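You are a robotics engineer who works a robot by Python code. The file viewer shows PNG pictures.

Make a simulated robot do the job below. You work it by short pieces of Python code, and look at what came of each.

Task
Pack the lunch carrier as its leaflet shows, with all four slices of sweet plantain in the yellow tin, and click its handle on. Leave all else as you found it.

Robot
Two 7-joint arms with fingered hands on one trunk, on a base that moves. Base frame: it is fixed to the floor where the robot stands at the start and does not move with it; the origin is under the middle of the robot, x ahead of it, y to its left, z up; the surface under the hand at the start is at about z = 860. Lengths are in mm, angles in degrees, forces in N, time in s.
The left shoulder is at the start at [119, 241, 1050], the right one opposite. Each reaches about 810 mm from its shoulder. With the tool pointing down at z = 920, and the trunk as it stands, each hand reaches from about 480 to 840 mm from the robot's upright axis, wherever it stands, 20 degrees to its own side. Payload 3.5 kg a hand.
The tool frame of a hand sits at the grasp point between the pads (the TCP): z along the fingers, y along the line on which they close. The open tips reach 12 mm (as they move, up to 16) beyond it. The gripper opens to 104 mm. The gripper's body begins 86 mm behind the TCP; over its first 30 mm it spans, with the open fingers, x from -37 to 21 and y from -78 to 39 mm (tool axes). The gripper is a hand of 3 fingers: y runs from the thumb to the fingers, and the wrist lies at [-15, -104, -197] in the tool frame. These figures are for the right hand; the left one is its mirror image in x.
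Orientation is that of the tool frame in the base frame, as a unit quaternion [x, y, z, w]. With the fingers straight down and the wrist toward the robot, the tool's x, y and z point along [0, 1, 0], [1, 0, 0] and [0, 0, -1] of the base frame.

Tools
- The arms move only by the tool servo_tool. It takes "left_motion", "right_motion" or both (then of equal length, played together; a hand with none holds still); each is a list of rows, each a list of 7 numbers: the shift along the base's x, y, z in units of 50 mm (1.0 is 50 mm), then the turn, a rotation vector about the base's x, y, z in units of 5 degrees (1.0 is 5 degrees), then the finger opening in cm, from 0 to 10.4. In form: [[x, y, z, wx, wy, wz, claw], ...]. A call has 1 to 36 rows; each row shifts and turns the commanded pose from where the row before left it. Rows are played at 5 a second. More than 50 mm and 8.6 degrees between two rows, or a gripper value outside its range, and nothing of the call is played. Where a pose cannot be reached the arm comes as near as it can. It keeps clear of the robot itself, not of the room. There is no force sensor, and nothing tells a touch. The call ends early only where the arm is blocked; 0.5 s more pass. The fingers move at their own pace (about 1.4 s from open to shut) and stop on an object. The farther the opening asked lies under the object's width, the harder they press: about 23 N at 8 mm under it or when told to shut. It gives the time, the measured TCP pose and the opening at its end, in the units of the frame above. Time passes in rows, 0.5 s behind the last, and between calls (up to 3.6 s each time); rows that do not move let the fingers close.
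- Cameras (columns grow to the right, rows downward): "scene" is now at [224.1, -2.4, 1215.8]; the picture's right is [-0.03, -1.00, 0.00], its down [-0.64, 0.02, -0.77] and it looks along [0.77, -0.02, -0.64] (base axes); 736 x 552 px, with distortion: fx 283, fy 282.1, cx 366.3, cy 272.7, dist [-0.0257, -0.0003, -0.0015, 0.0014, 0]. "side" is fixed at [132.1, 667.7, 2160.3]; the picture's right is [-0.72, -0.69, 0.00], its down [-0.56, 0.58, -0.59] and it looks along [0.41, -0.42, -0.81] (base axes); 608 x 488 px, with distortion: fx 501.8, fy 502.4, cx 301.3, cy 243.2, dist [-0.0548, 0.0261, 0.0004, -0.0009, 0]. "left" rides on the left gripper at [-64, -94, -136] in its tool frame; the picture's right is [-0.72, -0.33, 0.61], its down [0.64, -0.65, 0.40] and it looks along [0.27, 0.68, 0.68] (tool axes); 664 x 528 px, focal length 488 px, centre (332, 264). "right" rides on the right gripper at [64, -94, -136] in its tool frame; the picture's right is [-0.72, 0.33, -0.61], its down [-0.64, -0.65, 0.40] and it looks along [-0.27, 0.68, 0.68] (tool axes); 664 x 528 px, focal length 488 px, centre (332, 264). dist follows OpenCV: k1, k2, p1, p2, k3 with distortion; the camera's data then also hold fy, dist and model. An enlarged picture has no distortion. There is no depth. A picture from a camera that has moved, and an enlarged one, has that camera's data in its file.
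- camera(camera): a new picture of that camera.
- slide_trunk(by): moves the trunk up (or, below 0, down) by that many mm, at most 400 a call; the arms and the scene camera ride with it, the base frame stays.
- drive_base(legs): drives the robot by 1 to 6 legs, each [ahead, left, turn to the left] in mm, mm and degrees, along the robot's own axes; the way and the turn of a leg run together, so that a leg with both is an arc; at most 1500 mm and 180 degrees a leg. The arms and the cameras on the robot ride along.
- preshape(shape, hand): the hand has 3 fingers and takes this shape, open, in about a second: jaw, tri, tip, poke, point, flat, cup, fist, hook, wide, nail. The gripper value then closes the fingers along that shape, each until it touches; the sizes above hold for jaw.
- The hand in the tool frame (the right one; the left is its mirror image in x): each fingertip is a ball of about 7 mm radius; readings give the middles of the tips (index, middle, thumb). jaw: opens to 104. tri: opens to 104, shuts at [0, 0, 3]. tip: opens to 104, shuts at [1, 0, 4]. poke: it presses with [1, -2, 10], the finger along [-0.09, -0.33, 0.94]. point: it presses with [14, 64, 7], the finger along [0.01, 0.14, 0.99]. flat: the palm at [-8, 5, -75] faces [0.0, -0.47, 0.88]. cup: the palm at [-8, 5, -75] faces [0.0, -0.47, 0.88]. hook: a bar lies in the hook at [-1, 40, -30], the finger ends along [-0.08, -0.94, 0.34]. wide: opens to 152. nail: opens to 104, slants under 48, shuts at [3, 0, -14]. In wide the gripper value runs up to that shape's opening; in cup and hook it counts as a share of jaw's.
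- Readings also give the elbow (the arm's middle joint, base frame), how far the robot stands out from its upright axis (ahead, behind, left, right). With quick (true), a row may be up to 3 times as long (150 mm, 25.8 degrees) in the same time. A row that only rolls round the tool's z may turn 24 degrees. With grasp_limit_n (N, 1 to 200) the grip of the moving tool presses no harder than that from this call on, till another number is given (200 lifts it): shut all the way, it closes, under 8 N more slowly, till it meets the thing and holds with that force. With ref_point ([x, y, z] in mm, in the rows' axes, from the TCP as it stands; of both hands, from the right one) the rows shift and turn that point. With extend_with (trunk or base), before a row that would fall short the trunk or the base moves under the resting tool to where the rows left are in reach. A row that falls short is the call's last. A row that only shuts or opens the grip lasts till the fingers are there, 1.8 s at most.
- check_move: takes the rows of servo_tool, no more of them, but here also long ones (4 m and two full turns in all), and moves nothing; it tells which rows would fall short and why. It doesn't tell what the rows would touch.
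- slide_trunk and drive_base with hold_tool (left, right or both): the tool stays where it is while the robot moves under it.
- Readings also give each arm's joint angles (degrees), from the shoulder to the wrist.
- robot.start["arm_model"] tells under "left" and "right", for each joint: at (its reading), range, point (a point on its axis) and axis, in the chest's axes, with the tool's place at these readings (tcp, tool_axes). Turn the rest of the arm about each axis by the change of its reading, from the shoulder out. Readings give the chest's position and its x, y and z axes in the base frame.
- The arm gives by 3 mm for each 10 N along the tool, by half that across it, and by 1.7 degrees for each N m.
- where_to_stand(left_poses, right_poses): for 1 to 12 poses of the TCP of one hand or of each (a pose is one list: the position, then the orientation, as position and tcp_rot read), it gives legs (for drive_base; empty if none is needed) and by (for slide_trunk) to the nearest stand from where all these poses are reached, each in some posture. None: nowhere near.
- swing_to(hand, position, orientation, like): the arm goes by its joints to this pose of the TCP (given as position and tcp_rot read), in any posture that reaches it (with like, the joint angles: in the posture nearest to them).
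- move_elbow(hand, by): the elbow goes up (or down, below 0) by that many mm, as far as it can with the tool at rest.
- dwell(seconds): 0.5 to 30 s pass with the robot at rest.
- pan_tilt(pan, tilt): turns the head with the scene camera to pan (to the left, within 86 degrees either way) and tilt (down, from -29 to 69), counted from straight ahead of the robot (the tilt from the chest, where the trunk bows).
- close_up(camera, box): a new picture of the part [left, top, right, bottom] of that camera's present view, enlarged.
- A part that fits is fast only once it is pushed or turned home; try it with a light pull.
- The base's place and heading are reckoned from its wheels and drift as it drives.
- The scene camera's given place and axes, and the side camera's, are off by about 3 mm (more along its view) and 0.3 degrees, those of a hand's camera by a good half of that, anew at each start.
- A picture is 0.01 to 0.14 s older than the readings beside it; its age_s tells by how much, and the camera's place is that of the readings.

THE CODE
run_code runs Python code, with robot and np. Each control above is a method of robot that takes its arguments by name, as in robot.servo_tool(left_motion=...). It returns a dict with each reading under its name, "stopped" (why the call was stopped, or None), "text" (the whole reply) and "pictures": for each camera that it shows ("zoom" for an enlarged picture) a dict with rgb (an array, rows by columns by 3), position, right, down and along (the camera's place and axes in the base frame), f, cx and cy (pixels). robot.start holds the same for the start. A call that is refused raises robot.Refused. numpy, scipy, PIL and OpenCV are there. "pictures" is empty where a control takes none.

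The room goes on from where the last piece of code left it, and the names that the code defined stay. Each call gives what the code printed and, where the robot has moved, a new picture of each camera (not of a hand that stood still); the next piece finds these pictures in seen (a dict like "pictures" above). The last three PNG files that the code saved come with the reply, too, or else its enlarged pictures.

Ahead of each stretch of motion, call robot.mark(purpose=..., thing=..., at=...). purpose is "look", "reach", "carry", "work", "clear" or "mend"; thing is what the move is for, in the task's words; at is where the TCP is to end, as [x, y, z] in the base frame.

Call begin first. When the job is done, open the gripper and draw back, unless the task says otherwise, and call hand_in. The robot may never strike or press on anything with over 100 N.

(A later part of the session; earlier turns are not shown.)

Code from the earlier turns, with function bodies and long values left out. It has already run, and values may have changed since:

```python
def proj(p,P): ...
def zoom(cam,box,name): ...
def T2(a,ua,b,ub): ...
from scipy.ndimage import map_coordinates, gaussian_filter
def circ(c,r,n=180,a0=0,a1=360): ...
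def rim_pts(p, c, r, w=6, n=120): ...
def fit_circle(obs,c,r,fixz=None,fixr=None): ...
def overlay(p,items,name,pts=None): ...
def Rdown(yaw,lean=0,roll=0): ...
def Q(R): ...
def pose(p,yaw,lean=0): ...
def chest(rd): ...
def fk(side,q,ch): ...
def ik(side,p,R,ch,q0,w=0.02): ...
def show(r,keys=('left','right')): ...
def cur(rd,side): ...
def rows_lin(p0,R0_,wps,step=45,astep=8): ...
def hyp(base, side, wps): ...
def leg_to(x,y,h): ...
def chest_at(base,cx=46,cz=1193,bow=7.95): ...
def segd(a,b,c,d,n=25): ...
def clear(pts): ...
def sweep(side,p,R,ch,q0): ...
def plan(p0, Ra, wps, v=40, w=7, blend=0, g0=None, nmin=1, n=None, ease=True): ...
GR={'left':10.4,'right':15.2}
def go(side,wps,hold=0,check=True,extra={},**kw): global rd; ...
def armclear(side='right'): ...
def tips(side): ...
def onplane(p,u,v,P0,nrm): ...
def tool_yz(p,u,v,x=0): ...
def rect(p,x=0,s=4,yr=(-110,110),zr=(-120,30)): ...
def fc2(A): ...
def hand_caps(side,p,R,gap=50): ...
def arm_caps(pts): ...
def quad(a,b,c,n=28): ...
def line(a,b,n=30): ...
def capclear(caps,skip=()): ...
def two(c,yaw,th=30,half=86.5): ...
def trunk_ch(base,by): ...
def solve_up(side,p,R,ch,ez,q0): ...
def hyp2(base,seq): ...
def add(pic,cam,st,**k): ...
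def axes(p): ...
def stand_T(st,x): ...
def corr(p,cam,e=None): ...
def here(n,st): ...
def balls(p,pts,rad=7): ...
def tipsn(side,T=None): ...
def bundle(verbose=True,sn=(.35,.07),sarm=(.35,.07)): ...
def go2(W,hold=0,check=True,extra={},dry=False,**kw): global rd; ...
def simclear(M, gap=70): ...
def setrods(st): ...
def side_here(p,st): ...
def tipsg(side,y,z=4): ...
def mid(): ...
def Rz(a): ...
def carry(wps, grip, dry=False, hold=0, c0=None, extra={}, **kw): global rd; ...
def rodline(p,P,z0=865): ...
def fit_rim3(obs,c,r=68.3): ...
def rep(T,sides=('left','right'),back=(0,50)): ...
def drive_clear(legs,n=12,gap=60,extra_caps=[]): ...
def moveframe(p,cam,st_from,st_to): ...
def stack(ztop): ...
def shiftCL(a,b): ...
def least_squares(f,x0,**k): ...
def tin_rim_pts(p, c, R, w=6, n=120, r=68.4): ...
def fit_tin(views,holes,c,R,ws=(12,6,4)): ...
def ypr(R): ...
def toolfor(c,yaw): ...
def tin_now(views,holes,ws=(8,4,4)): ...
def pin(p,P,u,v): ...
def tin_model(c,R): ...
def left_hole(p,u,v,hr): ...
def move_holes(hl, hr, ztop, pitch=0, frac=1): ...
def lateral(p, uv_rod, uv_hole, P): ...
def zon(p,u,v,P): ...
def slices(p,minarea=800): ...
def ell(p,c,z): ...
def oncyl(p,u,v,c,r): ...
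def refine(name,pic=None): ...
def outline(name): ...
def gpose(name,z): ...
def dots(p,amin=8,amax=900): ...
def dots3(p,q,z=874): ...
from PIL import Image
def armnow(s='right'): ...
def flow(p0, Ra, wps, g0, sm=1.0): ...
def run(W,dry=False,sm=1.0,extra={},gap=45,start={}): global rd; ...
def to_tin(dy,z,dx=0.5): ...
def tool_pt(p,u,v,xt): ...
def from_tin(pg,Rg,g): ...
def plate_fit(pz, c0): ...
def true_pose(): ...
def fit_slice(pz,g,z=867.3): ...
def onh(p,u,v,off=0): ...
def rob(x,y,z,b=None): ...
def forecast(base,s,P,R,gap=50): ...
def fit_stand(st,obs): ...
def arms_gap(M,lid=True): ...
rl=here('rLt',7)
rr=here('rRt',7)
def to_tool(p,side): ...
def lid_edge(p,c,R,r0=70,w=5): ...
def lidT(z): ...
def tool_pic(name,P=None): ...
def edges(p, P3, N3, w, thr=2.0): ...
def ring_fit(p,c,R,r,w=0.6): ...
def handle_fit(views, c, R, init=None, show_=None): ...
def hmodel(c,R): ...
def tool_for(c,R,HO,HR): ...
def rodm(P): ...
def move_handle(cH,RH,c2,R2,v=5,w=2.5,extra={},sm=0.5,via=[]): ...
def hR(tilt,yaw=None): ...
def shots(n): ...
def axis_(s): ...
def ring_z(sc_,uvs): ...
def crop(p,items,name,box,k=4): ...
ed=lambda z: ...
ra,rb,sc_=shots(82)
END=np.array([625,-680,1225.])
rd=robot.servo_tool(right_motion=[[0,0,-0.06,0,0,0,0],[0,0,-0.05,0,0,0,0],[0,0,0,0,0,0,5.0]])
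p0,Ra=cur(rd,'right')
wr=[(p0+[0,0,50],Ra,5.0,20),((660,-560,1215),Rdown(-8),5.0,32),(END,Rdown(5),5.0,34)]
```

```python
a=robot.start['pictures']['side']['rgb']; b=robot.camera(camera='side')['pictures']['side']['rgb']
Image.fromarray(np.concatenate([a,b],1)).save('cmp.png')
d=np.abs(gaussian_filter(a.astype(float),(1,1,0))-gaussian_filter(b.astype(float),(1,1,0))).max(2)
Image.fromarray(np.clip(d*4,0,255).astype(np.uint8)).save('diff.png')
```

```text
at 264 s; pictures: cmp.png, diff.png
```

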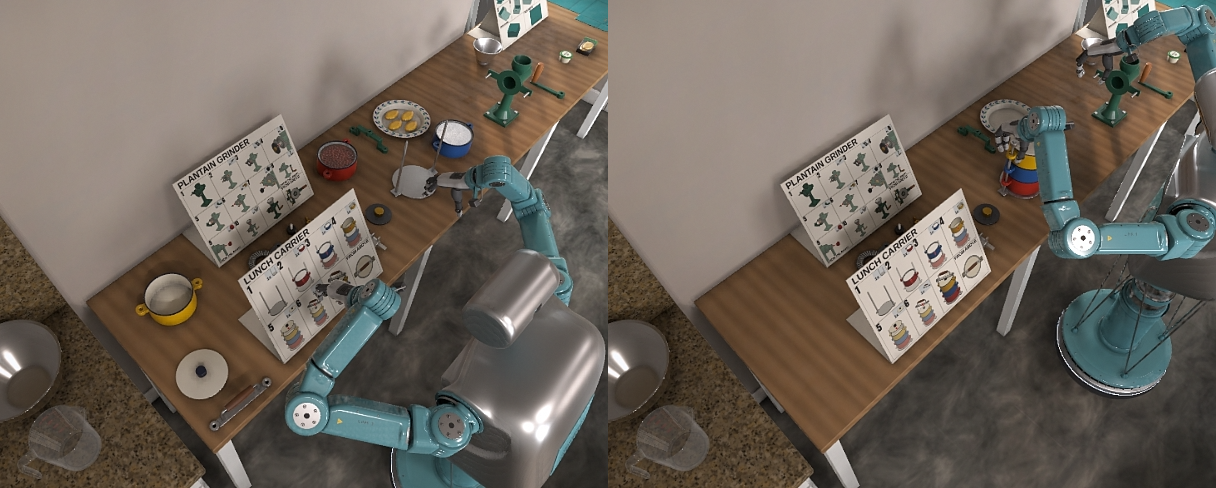

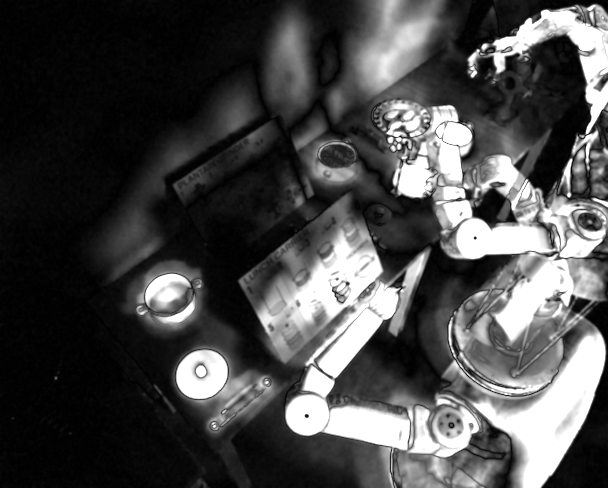

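Request:
hand_in()

```text
Handed in.
```

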